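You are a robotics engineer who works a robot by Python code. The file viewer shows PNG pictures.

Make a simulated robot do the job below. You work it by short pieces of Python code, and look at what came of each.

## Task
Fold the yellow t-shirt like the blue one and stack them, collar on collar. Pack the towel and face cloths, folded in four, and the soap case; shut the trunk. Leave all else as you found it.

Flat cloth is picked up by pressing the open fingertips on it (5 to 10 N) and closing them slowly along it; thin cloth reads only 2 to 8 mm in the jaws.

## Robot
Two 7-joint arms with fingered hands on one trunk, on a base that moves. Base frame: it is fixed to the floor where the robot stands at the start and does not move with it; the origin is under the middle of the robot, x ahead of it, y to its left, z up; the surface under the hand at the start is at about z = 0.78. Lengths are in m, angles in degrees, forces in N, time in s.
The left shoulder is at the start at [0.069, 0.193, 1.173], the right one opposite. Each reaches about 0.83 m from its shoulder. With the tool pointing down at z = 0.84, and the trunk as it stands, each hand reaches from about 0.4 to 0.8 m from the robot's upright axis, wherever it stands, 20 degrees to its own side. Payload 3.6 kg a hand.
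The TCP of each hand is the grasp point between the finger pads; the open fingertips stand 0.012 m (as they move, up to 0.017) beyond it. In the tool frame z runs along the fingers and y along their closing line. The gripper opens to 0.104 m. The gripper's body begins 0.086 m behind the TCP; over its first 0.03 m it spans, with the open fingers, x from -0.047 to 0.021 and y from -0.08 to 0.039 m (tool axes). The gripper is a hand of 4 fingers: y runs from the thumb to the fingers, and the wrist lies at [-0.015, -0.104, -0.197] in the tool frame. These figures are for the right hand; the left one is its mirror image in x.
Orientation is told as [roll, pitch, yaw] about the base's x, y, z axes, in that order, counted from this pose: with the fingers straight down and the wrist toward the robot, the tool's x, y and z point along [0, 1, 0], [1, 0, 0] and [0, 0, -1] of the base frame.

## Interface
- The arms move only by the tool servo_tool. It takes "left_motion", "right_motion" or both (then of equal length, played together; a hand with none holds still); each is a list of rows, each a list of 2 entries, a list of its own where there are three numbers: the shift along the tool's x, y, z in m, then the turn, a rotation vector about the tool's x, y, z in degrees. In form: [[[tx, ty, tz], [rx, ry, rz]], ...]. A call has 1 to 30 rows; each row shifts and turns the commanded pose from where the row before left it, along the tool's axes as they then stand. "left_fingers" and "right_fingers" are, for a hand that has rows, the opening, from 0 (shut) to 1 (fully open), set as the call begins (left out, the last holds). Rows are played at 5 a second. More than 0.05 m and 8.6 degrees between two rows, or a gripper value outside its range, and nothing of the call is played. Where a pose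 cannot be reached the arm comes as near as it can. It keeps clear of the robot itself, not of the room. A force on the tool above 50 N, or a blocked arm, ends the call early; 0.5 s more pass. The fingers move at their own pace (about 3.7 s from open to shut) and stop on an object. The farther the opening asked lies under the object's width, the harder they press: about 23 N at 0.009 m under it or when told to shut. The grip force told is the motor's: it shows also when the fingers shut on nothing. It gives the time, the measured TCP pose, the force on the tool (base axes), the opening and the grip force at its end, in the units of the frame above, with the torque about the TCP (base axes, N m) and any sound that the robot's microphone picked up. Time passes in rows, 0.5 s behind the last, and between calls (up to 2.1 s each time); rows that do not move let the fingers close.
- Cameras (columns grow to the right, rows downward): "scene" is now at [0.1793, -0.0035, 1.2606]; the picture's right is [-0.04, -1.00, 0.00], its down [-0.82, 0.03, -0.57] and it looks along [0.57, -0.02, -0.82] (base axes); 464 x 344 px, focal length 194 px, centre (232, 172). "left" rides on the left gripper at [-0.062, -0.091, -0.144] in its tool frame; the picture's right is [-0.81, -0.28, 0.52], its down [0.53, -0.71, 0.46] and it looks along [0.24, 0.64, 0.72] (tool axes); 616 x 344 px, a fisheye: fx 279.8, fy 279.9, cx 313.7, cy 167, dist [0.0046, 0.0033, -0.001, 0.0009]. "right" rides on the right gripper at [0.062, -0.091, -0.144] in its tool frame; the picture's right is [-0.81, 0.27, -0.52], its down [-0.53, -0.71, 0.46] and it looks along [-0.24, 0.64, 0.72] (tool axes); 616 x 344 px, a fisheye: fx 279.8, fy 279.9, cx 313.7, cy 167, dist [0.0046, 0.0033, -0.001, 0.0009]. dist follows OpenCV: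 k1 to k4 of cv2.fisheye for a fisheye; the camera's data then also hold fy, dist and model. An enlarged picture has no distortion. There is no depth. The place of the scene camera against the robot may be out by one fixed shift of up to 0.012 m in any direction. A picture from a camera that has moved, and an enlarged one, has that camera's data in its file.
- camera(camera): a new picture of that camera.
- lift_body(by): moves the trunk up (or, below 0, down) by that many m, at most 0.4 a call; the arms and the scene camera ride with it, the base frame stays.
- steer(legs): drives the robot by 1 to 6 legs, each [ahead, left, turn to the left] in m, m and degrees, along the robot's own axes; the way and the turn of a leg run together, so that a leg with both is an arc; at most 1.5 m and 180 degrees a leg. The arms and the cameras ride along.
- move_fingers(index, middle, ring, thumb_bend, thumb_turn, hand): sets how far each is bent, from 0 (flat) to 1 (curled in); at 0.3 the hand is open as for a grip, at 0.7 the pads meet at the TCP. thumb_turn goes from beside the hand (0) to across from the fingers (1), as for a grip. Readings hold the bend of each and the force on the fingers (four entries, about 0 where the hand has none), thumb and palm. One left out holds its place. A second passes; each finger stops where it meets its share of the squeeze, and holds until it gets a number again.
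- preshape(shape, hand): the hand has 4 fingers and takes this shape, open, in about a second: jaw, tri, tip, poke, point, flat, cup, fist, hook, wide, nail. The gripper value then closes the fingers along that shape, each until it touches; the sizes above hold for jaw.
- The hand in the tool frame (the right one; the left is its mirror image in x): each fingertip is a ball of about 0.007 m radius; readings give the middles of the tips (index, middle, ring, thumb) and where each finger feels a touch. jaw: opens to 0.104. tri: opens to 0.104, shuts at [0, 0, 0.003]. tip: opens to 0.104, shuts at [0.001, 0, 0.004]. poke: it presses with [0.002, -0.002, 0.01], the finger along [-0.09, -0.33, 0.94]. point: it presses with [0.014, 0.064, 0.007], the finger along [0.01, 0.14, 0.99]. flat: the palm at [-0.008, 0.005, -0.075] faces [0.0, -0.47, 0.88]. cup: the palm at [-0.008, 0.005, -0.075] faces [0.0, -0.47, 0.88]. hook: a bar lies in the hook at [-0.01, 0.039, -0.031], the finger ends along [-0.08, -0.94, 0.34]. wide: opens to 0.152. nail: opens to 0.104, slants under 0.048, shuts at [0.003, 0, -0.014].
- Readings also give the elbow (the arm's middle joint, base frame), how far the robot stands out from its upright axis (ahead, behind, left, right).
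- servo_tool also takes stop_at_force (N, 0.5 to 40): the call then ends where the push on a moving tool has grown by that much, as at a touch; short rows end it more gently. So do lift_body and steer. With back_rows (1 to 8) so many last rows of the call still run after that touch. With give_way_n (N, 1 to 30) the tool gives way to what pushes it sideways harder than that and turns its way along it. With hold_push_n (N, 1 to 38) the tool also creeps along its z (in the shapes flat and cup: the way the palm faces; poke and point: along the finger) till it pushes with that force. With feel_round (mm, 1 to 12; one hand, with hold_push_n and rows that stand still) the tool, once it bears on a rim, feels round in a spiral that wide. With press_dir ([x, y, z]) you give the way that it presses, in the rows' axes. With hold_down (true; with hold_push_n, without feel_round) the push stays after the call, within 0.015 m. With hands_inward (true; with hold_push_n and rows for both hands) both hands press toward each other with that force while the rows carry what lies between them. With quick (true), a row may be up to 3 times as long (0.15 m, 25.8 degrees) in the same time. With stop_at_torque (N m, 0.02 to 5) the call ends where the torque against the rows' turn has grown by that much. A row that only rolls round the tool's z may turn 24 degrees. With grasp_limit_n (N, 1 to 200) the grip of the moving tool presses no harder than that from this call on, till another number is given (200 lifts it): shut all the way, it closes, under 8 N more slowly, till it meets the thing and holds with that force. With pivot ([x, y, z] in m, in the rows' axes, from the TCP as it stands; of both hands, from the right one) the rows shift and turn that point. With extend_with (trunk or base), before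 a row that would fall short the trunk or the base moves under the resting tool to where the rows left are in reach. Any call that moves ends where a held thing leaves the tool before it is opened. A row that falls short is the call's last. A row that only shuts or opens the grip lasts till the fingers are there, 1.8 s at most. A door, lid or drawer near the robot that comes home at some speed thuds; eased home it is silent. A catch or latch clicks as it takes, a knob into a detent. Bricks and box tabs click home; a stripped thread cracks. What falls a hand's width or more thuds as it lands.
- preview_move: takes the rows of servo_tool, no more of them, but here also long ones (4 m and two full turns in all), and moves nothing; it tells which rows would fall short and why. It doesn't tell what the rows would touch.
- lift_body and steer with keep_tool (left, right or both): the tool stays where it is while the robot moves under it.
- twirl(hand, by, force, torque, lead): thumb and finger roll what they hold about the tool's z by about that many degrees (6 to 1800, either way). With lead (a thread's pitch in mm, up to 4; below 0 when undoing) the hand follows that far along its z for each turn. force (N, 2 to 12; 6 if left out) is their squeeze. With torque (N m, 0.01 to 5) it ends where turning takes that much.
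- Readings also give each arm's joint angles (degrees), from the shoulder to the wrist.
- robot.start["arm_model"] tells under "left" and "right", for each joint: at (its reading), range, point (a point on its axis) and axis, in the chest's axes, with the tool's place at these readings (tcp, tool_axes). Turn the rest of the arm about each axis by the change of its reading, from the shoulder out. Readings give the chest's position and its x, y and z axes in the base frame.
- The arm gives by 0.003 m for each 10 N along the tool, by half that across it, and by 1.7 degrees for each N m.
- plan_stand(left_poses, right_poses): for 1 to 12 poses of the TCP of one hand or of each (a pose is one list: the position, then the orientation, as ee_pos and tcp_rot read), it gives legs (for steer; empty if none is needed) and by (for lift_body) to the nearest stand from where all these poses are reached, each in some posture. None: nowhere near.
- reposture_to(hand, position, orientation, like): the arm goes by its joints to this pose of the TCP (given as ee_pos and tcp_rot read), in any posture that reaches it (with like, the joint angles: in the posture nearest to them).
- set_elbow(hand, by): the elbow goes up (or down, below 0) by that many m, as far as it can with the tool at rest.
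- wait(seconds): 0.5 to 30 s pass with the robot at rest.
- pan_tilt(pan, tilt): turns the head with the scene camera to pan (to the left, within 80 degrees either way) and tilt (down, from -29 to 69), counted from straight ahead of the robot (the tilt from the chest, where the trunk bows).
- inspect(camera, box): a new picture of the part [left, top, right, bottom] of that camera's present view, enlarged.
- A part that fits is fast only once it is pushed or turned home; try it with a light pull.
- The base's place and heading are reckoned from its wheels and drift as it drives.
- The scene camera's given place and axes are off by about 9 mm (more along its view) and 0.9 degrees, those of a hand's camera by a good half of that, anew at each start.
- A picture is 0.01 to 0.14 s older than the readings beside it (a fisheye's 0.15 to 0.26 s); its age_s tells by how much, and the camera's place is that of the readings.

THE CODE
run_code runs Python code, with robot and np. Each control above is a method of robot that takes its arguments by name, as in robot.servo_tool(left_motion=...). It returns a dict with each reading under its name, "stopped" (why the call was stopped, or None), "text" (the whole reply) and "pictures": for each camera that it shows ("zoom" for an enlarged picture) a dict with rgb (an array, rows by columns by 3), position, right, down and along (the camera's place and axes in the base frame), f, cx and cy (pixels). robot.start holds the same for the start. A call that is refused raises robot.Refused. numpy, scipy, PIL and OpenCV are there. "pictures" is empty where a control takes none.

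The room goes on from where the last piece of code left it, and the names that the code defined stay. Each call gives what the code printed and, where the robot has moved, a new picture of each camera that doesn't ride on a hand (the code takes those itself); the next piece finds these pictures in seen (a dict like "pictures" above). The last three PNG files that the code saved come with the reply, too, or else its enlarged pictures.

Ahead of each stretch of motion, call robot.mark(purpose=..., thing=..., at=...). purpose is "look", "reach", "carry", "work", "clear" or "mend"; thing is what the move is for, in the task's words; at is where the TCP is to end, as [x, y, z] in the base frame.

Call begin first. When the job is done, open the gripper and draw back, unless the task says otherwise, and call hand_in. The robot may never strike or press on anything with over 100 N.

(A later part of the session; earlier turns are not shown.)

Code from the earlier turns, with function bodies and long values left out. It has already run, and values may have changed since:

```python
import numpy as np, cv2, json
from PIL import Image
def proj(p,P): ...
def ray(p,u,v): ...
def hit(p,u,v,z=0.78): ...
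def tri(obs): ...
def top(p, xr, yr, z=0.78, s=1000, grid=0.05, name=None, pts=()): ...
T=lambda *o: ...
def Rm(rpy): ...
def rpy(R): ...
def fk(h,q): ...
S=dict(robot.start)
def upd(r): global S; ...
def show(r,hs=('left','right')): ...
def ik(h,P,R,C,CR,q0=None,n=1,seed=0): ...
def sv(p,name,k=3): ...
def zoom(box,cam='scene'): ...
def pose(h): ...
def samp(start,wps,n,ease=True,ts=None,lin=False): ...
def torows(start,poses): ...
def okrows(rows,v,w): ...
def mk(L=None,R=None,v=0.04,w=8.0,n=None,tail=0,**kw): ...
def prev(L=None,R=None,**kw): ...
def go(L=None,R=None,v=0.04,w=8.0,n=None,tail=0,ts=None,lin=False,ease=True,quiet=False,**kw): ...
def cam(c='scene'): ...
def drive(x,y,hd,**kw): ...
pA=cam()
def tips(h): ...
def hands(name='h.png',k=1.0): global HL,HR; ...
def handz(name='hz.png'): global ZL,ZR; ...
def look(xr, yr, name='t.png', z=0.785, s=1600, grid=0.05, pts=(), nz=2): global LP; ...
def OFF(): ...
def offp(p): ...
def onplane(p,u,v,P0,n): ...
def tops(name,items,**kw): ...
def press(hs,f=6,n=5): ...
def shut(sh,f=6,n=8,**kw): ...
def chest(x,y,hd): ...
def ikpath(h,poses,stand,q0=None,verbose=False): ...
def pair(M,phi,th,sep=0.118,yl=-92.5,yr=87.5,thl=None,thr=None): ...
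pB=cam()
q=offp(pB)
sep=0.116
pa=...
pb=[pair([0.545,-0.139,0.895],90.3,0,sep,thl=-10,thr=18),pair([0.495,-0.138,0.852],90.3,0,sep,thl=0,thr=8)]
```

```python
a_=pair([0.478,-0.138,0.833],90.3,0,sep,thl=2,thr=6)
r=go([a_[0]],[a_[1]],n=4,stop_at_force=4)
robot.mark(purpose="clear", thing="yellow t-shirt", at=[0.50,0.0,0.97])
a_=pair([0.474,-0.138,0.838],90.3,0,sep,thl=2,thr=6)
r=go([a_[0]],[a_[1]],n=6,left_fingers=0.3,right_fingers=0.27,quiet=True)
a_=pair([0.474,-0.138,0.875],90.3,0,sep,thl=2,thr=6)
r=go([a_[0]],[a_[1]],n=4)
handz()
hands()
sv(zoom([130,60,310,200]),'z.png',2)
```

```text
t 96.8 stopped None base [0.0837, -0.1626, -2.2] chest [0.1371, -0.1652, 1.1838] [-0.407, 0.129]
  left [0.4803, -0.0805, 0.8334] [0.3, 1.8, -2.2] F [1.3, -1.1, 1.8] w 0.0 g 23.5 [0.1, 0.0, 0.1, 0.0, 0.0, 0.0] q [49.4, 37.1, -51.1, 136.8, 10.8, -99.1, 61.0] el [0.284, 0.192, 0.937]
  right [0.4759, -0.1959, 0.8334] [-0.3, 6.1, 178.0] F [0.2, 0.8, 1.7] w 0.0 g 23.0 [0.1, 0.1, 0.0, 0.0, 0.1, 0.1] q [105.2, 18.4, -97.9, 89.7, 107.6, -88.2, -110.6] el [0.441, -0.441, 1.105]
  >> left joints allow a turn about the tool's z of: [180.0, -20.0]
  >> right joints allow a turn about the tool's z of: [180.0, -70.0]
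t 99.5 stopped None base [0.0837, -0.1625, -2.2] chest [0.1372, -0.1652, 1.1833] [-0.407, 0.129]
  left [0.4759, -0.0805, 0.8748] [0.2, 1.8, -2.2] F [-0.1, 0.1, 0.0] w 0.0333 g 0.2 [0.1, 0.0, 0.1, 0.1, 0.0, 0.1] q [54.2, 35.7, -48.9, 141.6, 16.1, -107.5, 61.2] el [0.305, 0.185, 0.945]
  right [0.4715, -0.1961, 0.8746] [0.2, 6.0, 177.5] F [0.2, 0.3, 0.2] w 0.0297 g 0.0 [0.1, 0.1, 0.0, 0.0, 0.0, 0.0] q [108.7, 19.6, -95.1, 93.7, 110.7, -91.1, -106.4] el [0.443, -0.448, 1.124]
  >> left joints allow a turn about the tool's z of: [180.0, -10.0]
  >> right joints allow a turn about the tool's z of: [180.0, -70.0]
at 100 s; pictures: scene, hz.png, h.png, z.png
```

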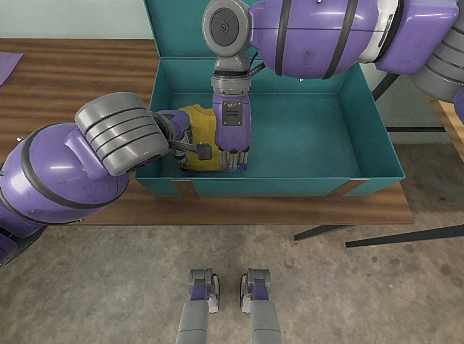

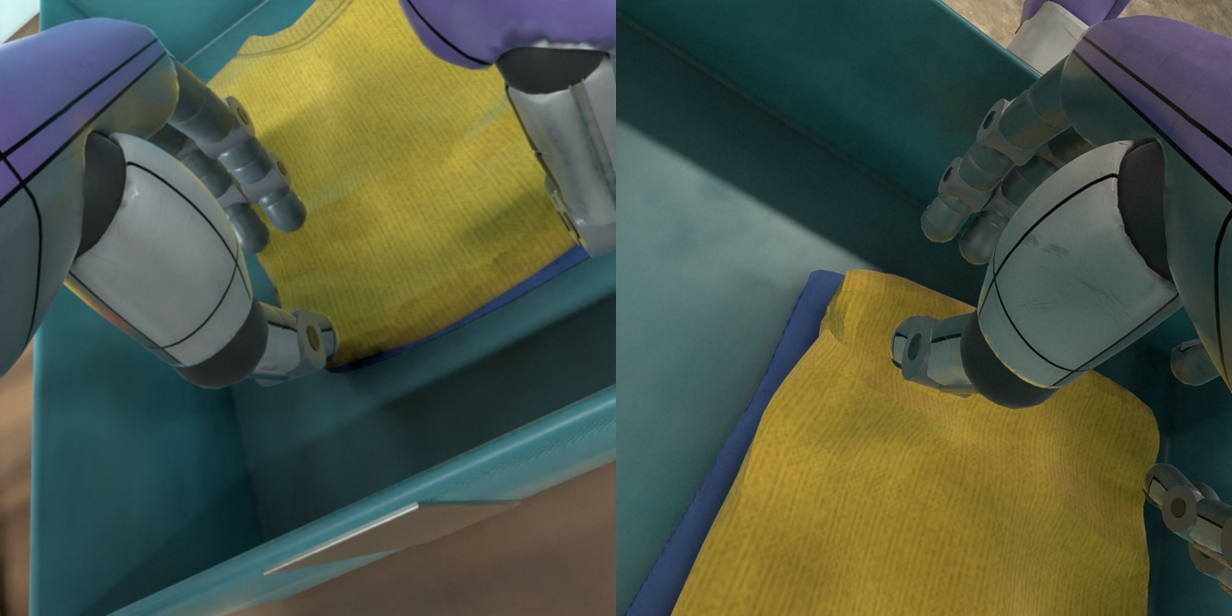

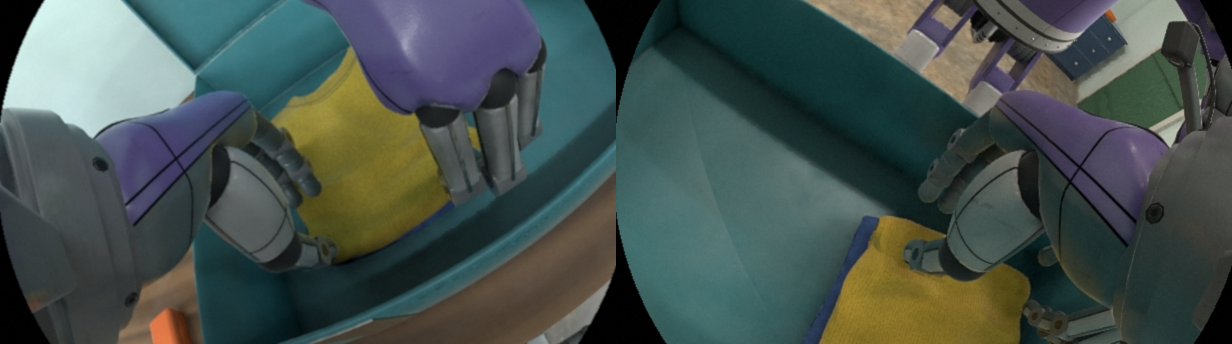

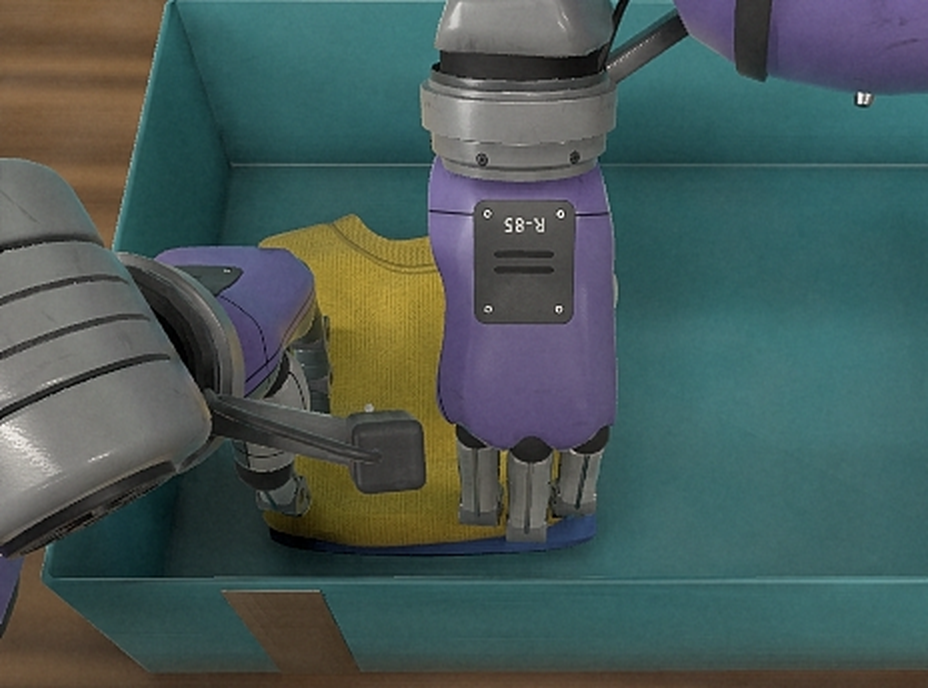

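```python
L=[[0.50,-0.06,0.94,0,0,-2.2],[0.52,0.03,0.965,0,-3,-5],[0.52,0.13,0.965,0,-5,-10]]
Rr=[[0.49,-0.215,0.94,0,5,160],[0.51,-0.34,0.965,0,0,90],[0.50,-0.49,0.965,0,-5,10]]
ts=[1,2.5,4]
prev(L,Rr,v=0.04,ts=ts)
robot.mark(purpose="clear", thing="yellow t-shirt", at=[0.52,0.13,0.965])
r=go(L,Rr,v=0.04,w=8.5,ts=ts)
_=look((0.38,0.76),(-0.3,0.03),z=0.825,s=2000,grid=0.02)
sv(zoom([160,80,280,190]),'z.png',2)
```

```text
35 rows: every row is in reach
left fingertips at the last pose, as now bent (base frame): [[0.542, 0.121, 0.963], [0.544, 0.138, 0.964], [0.547, 0.155, 0.967], [0.496, 0.135, 0.96]]
right fingertips at the last pose, as now bent (base frame): [[0.522, -0.48, 0.962], [0.525, -0.497, 0.962], [0.527, -0.513, 0.966], [0.48, -0.493, 0.959]]
t 107.3 stopped None base [0.0837, -0.1625, -2.2] chest [0.1375, -0.1651, 1.1827] [-0.407, 0.129]
  left [0.5193, 0.1303, 0.9652] [0.0, -4.6, -9.7] F [0.0, -0.1, -0.2] w 0.0333 g 0.0 [0.0, 0.0, 0.1, 0.0, 0.1, 0.1] q [46.5, 102.6, -30.0, 136.3, 57.7, -42.4, 51.9] el [0.182, 0.334, 1.233]
  right [0.5019, -0.4895, 0.9642] [0.2, -4.9, 10.0] F [-0.3, 0.4, 0.3] w 0.0297 g 0.1 [0.1, 0.0, 0.0, 0.0, 0.0, 0.1] q [111.3, 95.1, -88.7, 133.3, 64.3, -49.2, 35.3] el [0.136, -0.671, 1.174]
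  >> left joints allow a turn about the tool's z of: [10.0, -60.0]
  >> right joints allow a turn about the tool's z of: [120.0, -210.0]
at 107 s; pictures: scene, t.png, z.png
```

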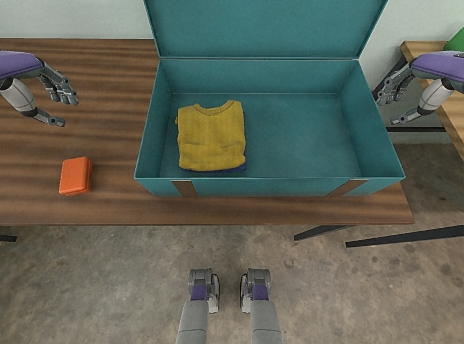

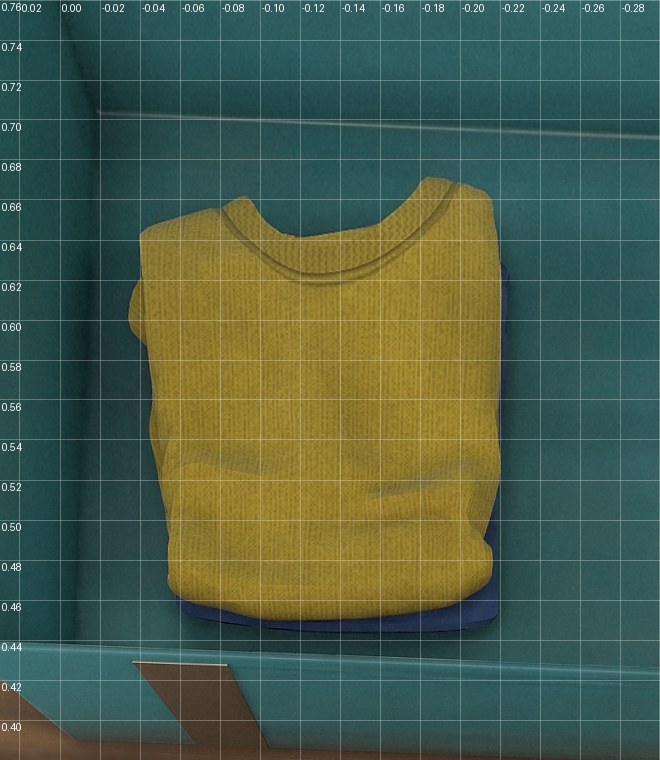

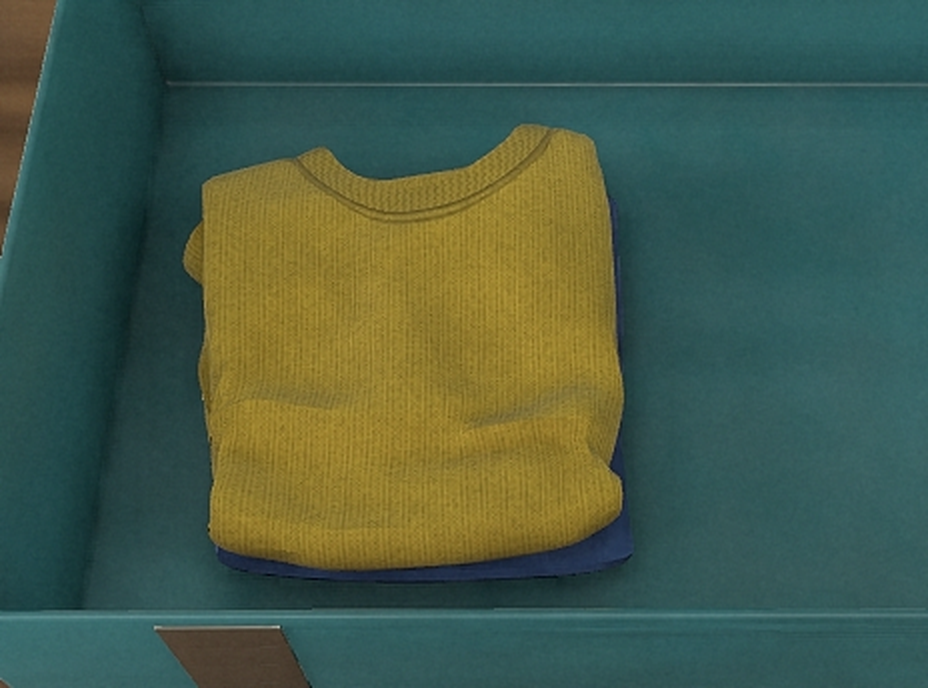

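```python
print(S['stands out'])
robot.mark(purpose="reach", thing="face cloths and towel", at=[0.55,0.95,0.965])
r=drive(0.115,0.66,-2.3)
print(S['stands out'])
pC=cam(); sv(pC,'s.png')
_=look((0.33,1.1),(0.45,1.2),z=0.783,s=1400,grid=0.05)
sv(zoom([70,20,190,110]),'z.png',2)
```

```text
[0.49, 0.26, 0.57, 0.57]
t 114.8 stopped None base [0.1155, 0.6481, -2.3] chest [0.1676, 0.6464, 1.1828] [-0.407, 0.13]
  left [0.5495, 0.942, 0.965] [0.0, -4.6, -9.7] F [0.0, 0.1, -0.4] w 0.0333 g 0.0 [0.1, 0.0, 0.0, 0.0, 0.1, 0.1] q [46.5, 102.6, -29.9, 136.2, 57.7, -42.5, 51.9] el [0.212, 1.145, 1.232]
  right [0.5322, 0.3221, 0.9643] [0.2, -5.0, 10.2] F [-0.2, 0.1, 0.2] w 0.0297 g 0.0 [0.0, 0.1, 0.0, 0.1, 0.1, 0.0] q [111.2, 95.1, -88.7, 133.3, 64.5, -49.0, 35.0] el [0.166, 0.14, 1.174]
[0.49, 0.26, 0.57, 0.57]
at 115 s; pictures: scene, s.png, t.png, z.png
```

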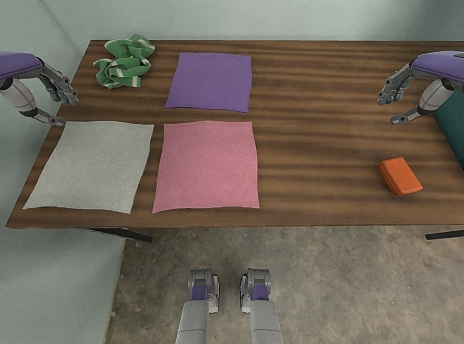

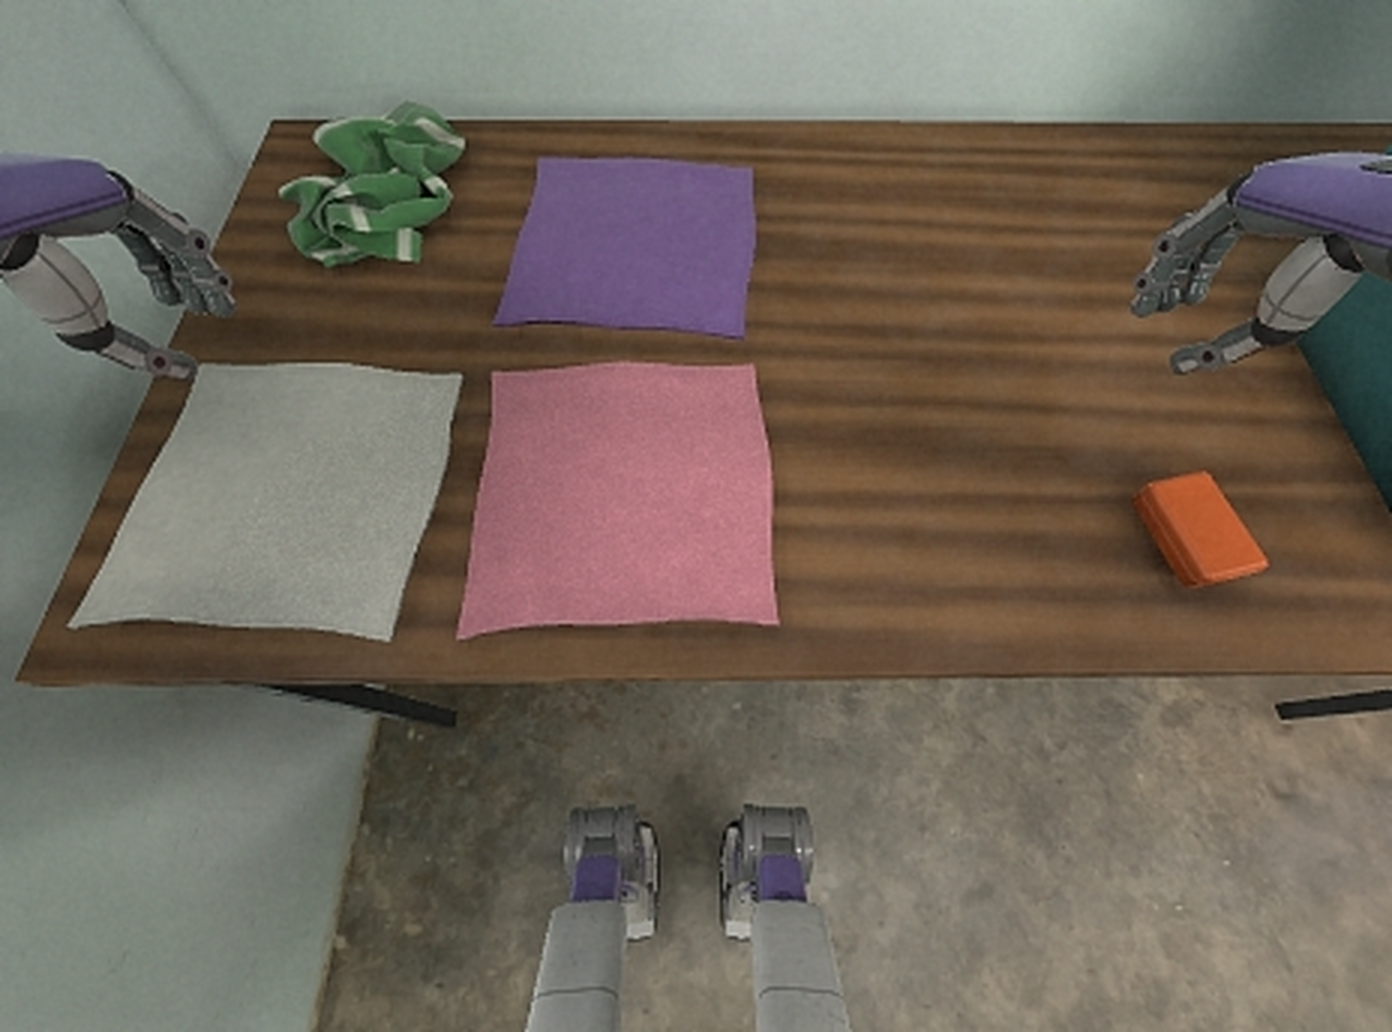

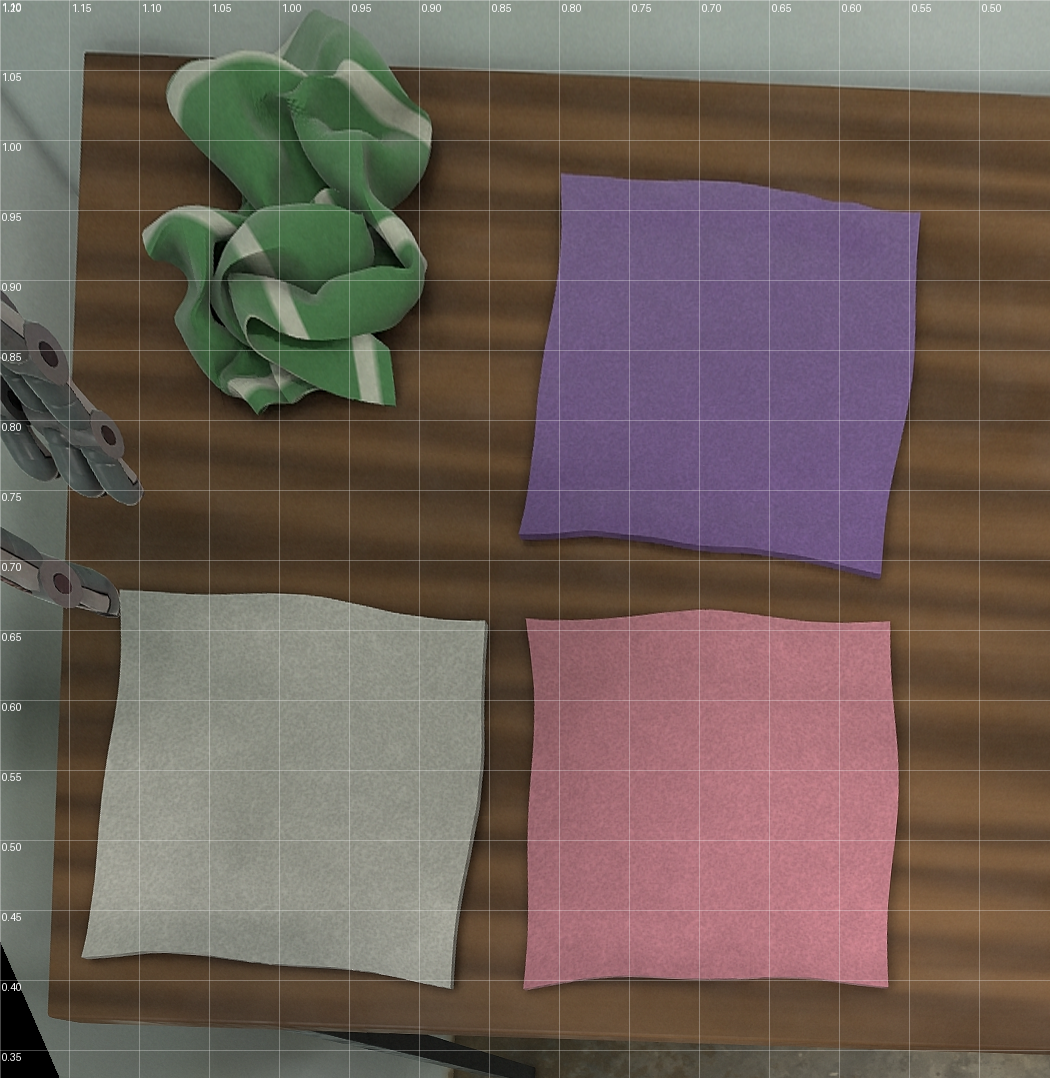

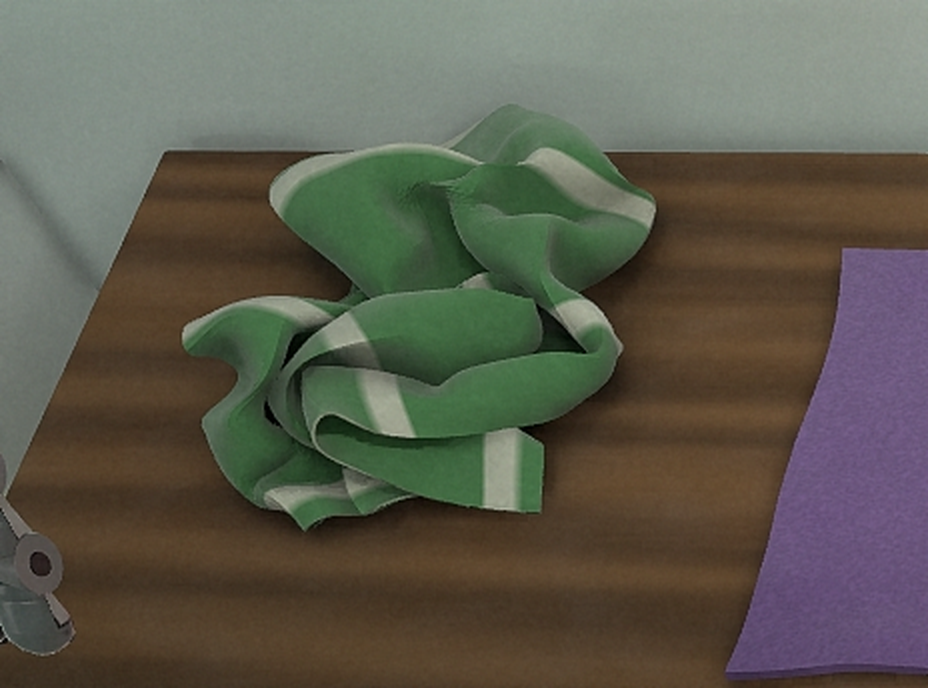

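```python
zs=[zoom([85,33,163,91]),zoom([160,62,238,120]),zoom([110,160,188,218]),zoom([190,90,268,148])]
im=np.vstack([np.hstack([zs[0]['rgb'],zs[1]['rgb']]),np.hstack([zs[2]['rgb'],zs[3]['rgb']])])
Image.fromarray(im).resize((im.shape[1]*3//2,im.shape[0]*3//2),Image.LANCZOS).save('z.png')
hands()
uv,_=proj(HL,np.array([0.92,0.98,0.8])); print(uv)
zz=zoom([uv[0]-55,max(0,uv[1]-45),uv[0]+55,uv[1]+45],'left'); sv(zz,'z2.png',1.5)
```

```text
[276.1374 132.3901]
at 115 s; pictures: z.png, h.png, z2.png
```

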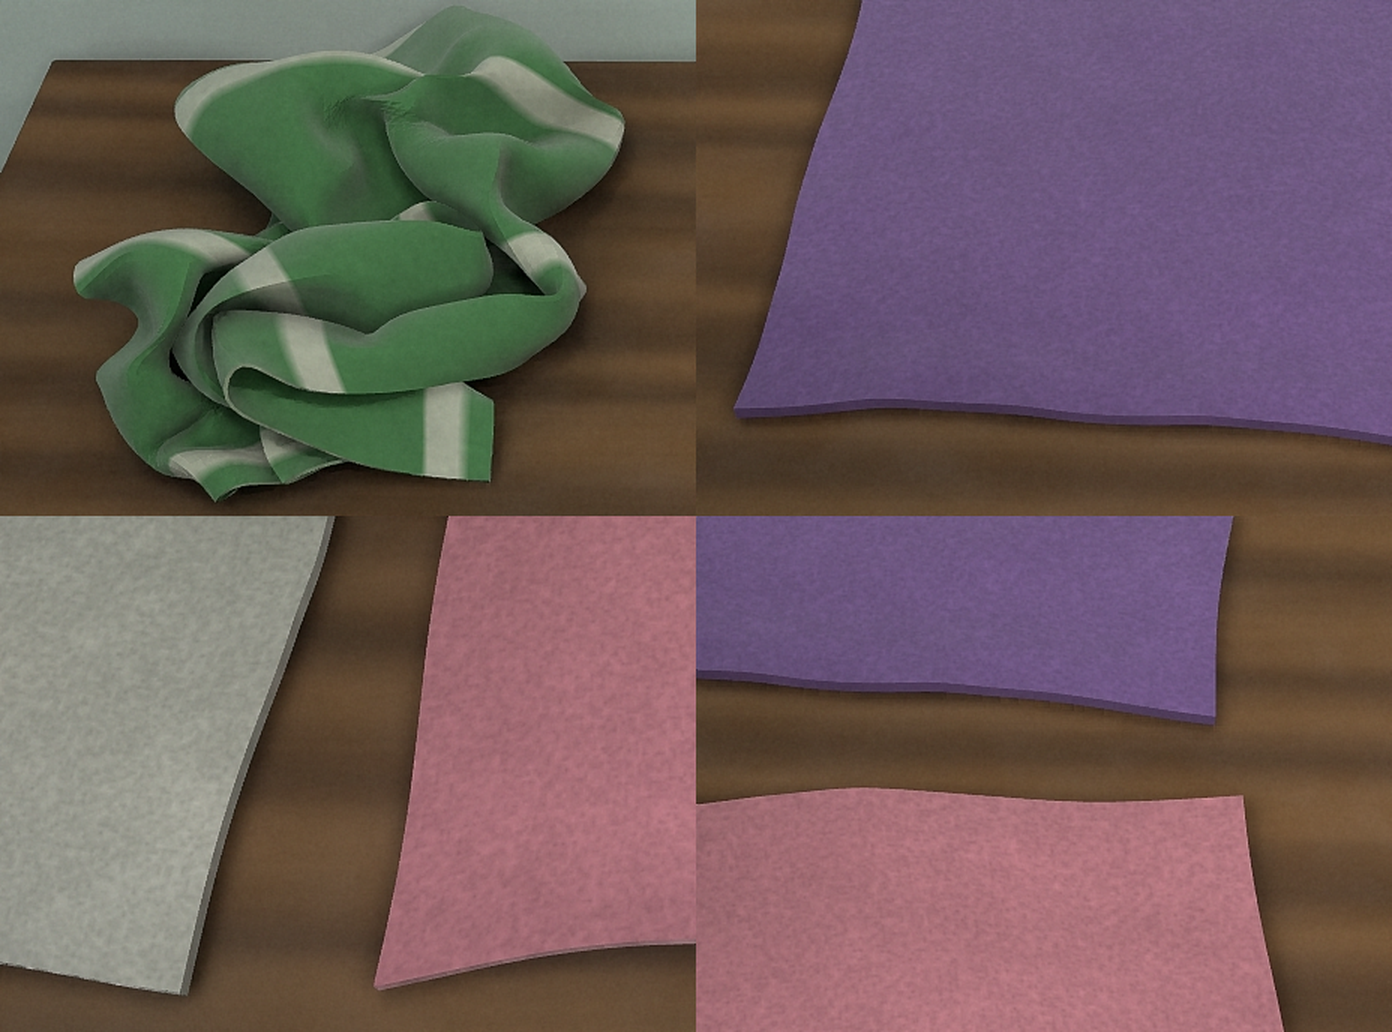

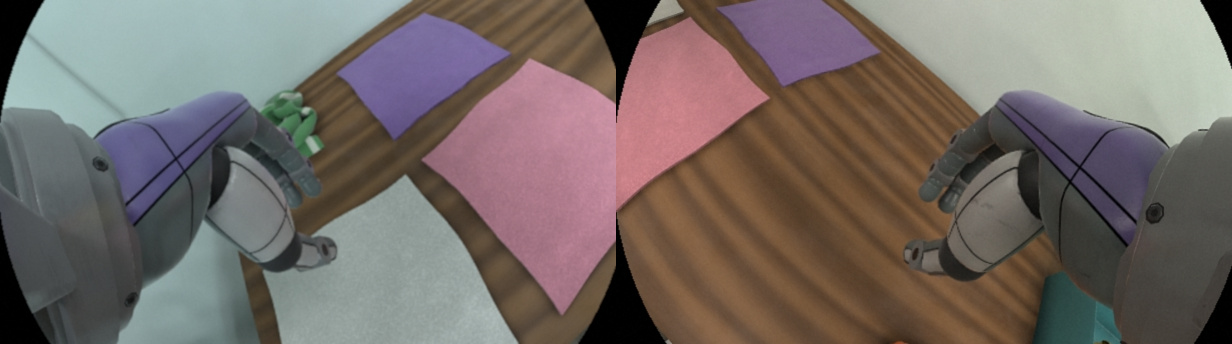

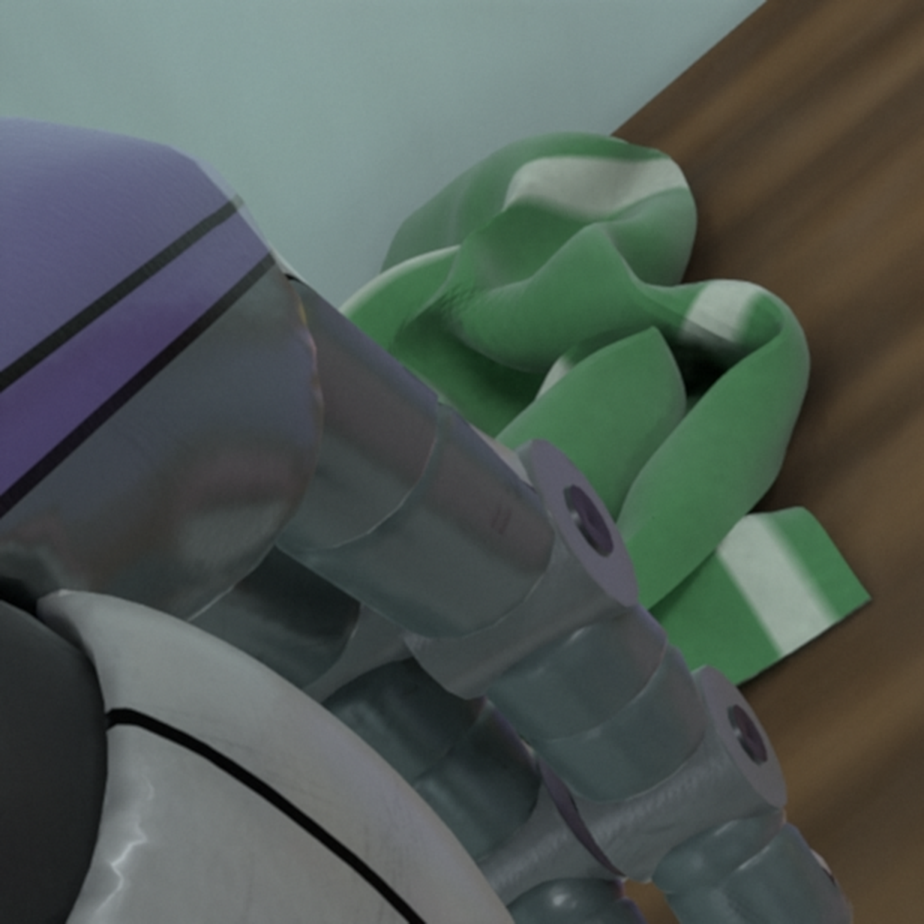

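```python
q=offp(zs[0])
print(tri([(q,480/1.5,232/1.5),(zz,655/1.5,328/1.5)]))
print('corner',tri([(q,491/1.5,482/1.5),(zz,871/1.5,600/1.5)]))
print('corner2',tri([(q,494/1.5,402/1.5),(zz,808/1.5,508/1.5)]))
print('loop',tri([(q,575/1.5,275/1.5),(zz,790/1.5,315/1.5)]))
# grain of the three flat cloths, as seen from above
raw=top(LP,(0.33,1.1),(0.45,1.2),z=0.785,s=2000,grid=0)
def patch(x,y,h=0.04): 
    i=int((1.1-x)*2000); j=int((1.2-y)*2000); k=int(h*2000); return raw[i-k:i+k,j-k:j+k]
ps=[patch(0.77,0.69),patch(0.60,0.69),patch(0.60,0.95)]
im=np.hstack([np.clip(128+(p.mean(2)-p.mean())/p.mean()*900,0,255) for p in ps]).astype(np.uint8)
Image.fromarray(im).resize((im.shape[1]*2,im.shape[0]*2)).save('g.png')
```

```text
(array([0.9004, 0.9205, 0.814 ]), [np.float64(0.0012042430540490933), np.float64(0.001204243054049462)])
corner (array([0.8169, 0.9209, 0.7752]), [np.float64(0.0008287370646614219), np.float64(0.0008287370646614826)])
corner2 (array([0.8448, 0.9192, 0.7859]), [np.float64(0.0015350601654135348), np.float64(0.0015350601654136222)])
loop (array([0.9031, 0.8938, 0.7916]), [np.float64(0.0028814645094908022), np.float64(0.0028814645094909644)])
at 115 s; pictures: g.png
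```

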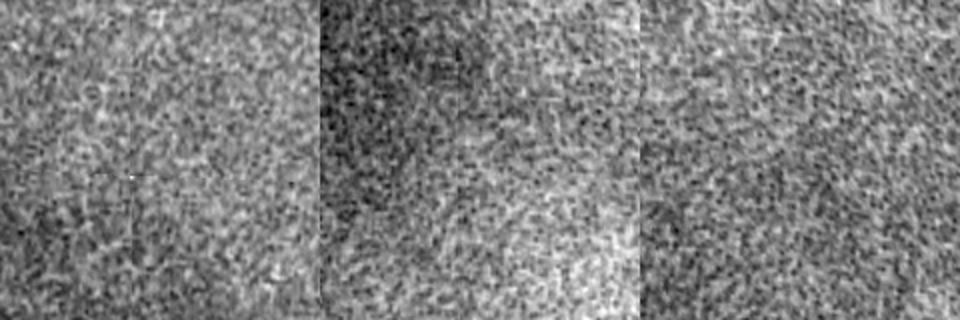

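```python
L=[[0.76,0.955,0.94,0,-15,0],[0.87,0.96,0.89,0,-20,5],[0.875,0.96,0.862,0,-20,5]]
prev(L+[[0.875,0.96,0.81,0,-20,5]])
robot.mark(purpose="look", thing="green heap, is it the towel", at=[0.875,0.96,0.83])
r=go(L,v=0.04)
z_a=zoom([170,90,430,310],'left'); s_a=zoom([85,33,163,91])
r=go([[0.875,0.96,0.812,0,-20,5]],n=10,ease=False,stop_at_force=2)
z_b=zoom([170,90,430,310],'left'); s_b=zoom([85,33,163,91])
Image.fromarray(np.hstack([z_a['rgb'],z_b['rgb']])).save('hz.png')
Image.fromarray(np.hstack([s_a['rgb'],s_b['rgb']])).save('z.png')
```

```text
15 rows: every row is in reach
left fingertips at the last pose, as now bent (base frame): [[0.898, 0.956, 0.814], [0.897, 0.973, 0.815], [0.894, 0.989, 0.818], [0.854, 0.958, 0.799]]
t 117.8 stopped None base [0.1155, 0.6481, -2.3] chest [0.1677, 0.6458, 1.1824] [-0.407, 0.13]
  left [0.8752, 0.9591, 0.8618] [-0.1, -19.9, 5.1] F [0.0, 0.1, -0.2] w 0.0333 g 0.1 [0.0, 0.1, 0.0, 0.0, 0.0, 0.0] q [77.3, 33.0, -35.7, 57.4, 28.0, -38.7, 23.0] el [0.421, 0.984, 1.016]
  >> left joints allow a turn about the tool's z of: [20.0, -70.0]
t 120.3 stopped None base [0.1155, 0.6481, -2.3] chest [0.1676, 0.6458, 1.1824] [-0.407, 0.13]
  left [0.8753, 0.9603, 0.8119] [-0.1, -19.9, 5.1] F [-0.2, 0.0, 0.2] w 0.0308 g 4.4 [0.0, 0.0, 0.0, 0.0, 0.0, 0.0] q [76.0, 29.5, -36.0, 48.4, 27.3, -30.3, 21.2] el [0.423, 0.967, 1.005]
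  >> left joints allow a turn about the tool's z of: [10.0, -60.0]
at 121 s; pictures: scene, hz.png, z.png
```

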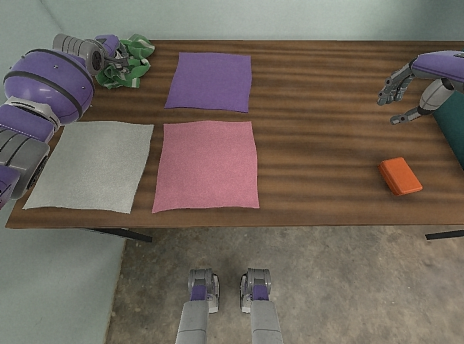

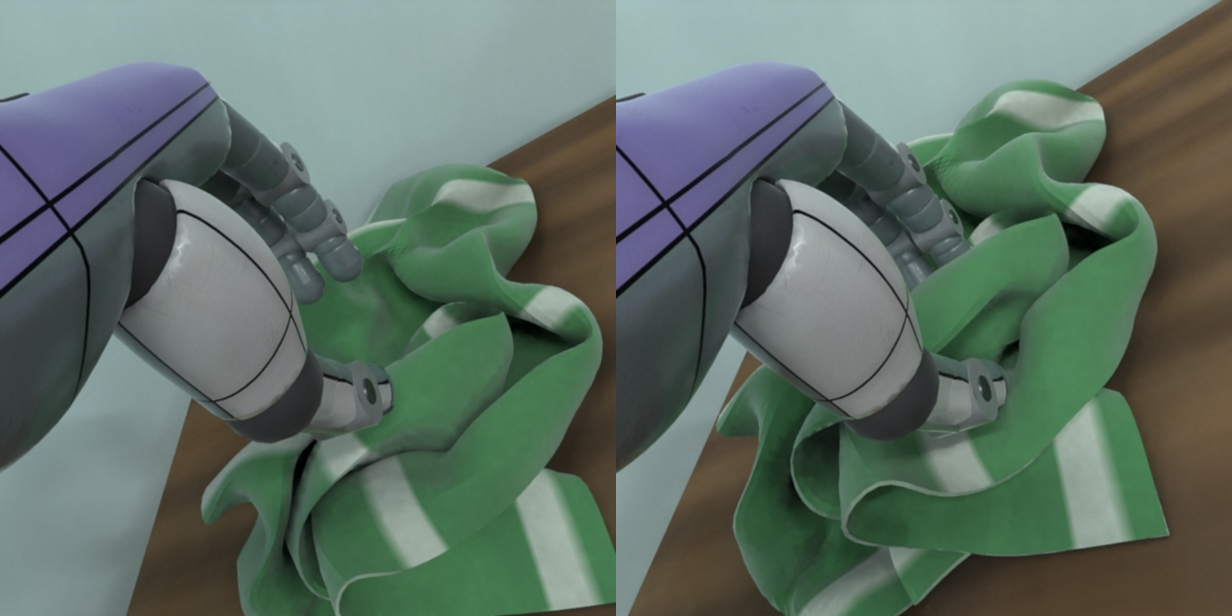

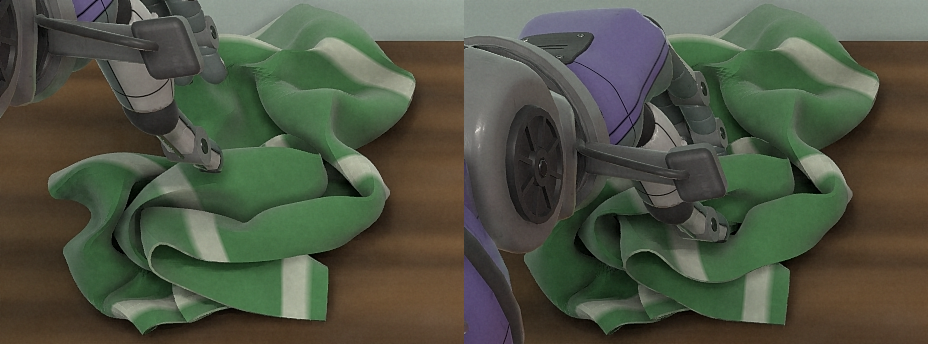

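```python
print(S['text'])
A=s_a['rgb'].astype(float); B=zoom([85,33,163,91])['rgb'].astype(float)
B*=A[:60,380:].mean()/B[:60,380:].mean()
d=np.clip(np.abs(A-B).mean(2)*6,0,255).astype(np.uint8)
im=np.hstack([A[120:,40:400],B[120:,40:400].clip(0,255),np.repeat(d[120:,40:400,None],3,2)]).astype(np.uint8)
Image.fromarray(im).resize((im.shape[1]*4//3,im.shape[0]*4//3),Image.LANCZOS).save('d.png')
sv(zoom([230,150,420,320],'left'),'z.png',1.6)
```

```text
time_s: 120.3
left_ee_pos: [0.8753, 0.9603, 0.8119]
left_tcp_rot: [-0.1, -19.9, 5.1]
left_wrist_force: [-0.2, 0.0, 0.2]
left_ft_torque: [-0.01, 0.03, -0.03]
left_gripper_width: 0.0308
left_finger_force: 4.4
left_shape: jaw
left_bend: [0.59, 0.58, 0.61, 0.59, 1.0]
left_finger forces: [0.0, 0.0, 0.0, 0.0, 0.0, 0.0]
left_fingertips: [[-0.0063, 0.021, 0.0032], [0.0117, 0.0224, 0.0026], [0.0279, 0.0177, -0.0003], [-0.0007, -0.0197, 0.0022]]
left_joint angles: [76.0, 29.5, -36.0, 48.4, 27.3, -30.3, 21.2]
left_elbow: [0.423, 0.967, 1.005]
right_ee_pos: [0.5322, 0.3216, 0.9642]
right_tcp_rot: [0.2, -5.0, 10.2]
right_wrist_force: [-0.3, 0.1, 0.0]
right_ft_torque: [-0.01, -0.04, -0.01]
right_gripper_width: 0.0297
right_finger_force: 0.1
right_shape: jaw
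right_bend: [0.6, 0.59, 0.59, 0.59, 1.0]
right_finger forces: [0.0, 0.0, 0.0, 0.0, 0.0, 0.1]
right_fingertips: [[0.0054, 0.0207, 0.0047], [-0.0111, 0.0211, 0.0042], [-0.0279, 0.021, -0.0001], [-0.0002, -0.0216, 0.0029]]
right_joint angles: [111.3, 95.1, -88.6, 133.3, 64.5, -49.1, 35.0]
right_elbow: [0.166, 0.139, 1.174]
left joints allow a turn about the tool's z of: [10.0, -60.0]
trunk travel left (down, up): [-0.407, 0.13]
robot x, y, heading: [0.1155, 0.6481, -2.3]
stands out: [0.79, 0.26, 0.42, 0.57]
chest position: [0.1676, 0.6458, 1.1824]
chest axes: [[0.8844, -0.0353, -0.4654], [0.0399, 0.9992, 0.0], [0.465, -0.0186, 0.8851]]
head pan, tilt: [-0.1, 66.0]
at 121 s; pictures: d.png, z.png
```

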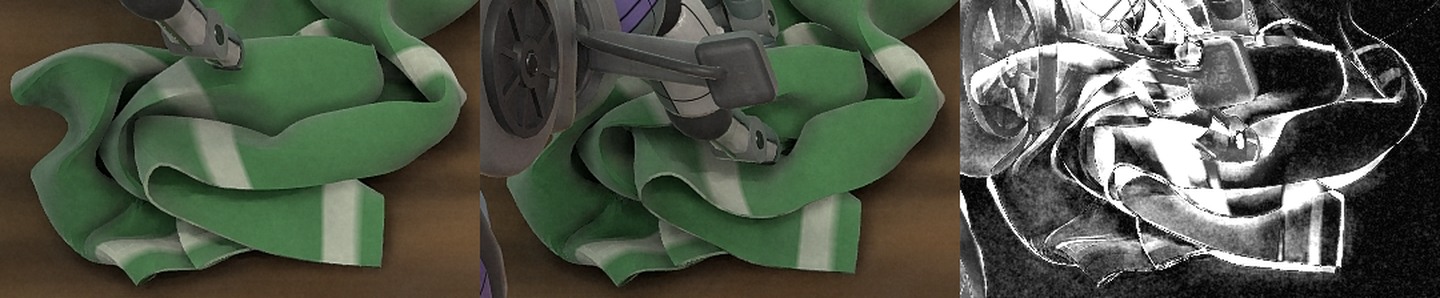

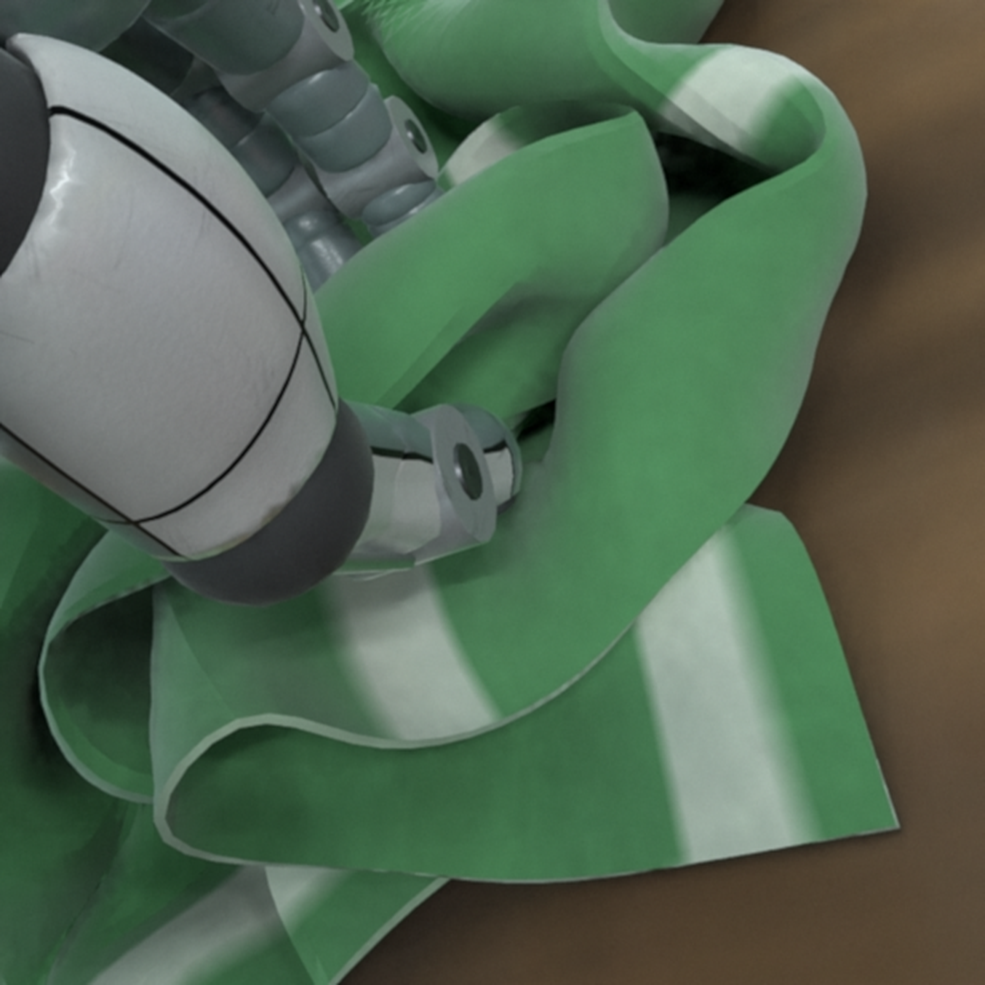

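```python
robot.mark(purpose="reach", thing="pink face cloth", at=[0.529,0.794,0.83])
L=[[0.87,0.96,0.865,0,-20,5],[0.78,0.92,0.905,0,-14,3],[0.58,0.81,0.875,0,-3,0],[0.531,0.795,0.83,0,0,0]]
Rr=[[0.532,0.34,0.96,0,-5,10],[0.532,0.43,0.935,0,-3,6],[0.53,0.56,0.875,0,-1,1],[0.53,0.586,0.83,0,0,0]]
ts=[1,2,4,5]
prev(L,Rr,ts=ts)
r=go(L,Rr,ts=ts,left_fingers=0.36,right_fingers=0.36)
hands()
tops('t2.png',[(HL,(0.36,0.70),(0.53,0.86),dict(pts=tips('left'))),(HR,(0.36,0.70),(0.53,0.86),dict(pts=tips('right')))],s=2000,grid=0.02,z=0.786)
```

```text
21 rows: every row is in reach
left fingertips at the last pose, as now bent (base frame): [[0.55, 0.79, 0.824], [0.551, 0.807, 0.825], [0.546, 0.824, 0.829], [0.513, 0.796, 0.826]]
right fingertips at the last pose, as now bent (base frame): [[0.551, 0.592, 0.826], [0.551, 0.575, 0.826], [0.551, 0.558, 0.83], [0.508, 0.586, 0.827]]
t 125.6 stopped None base [0.1154, 0.6481, -2.3] chest [0.1676, 0.6459, 1.1821] [-0.407, 0.13]
  left [0.5304, 0.7961, 0.8283] [0.3, -0.5, -0.2] F [0.0, 0.2, -0.2] w 0.0378 g 0.1 [0.1, 0.2, 0.1, 0.0, 0.0, 0.0] q [42.8, 48.2, -41.3, 136.8, 14.6, -87.9, 59.3] el [0.28, 1.054, 0.964]
  right [0.53, 0.586, 0.8299] [0.0, 0.0, -0.2] F [-0.1, 0.0, 0.2] w 0.0371 g 0.1 [0.0, 0.0, 0.0, 0.0, 0.1, 0.0] q [94.5, 35.8, -98.0, 129.1, 24.8, -88.8, 95.5] el [0.418, 0.284, 1.062]
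  >> left joints allow a turn about the tool's z of: [250.0, -30.0]
  >> right joints allow a turn about the tool's z of: [80.0, -70.0]
at 126 s; pictures: scene, h.png, t2.png
```

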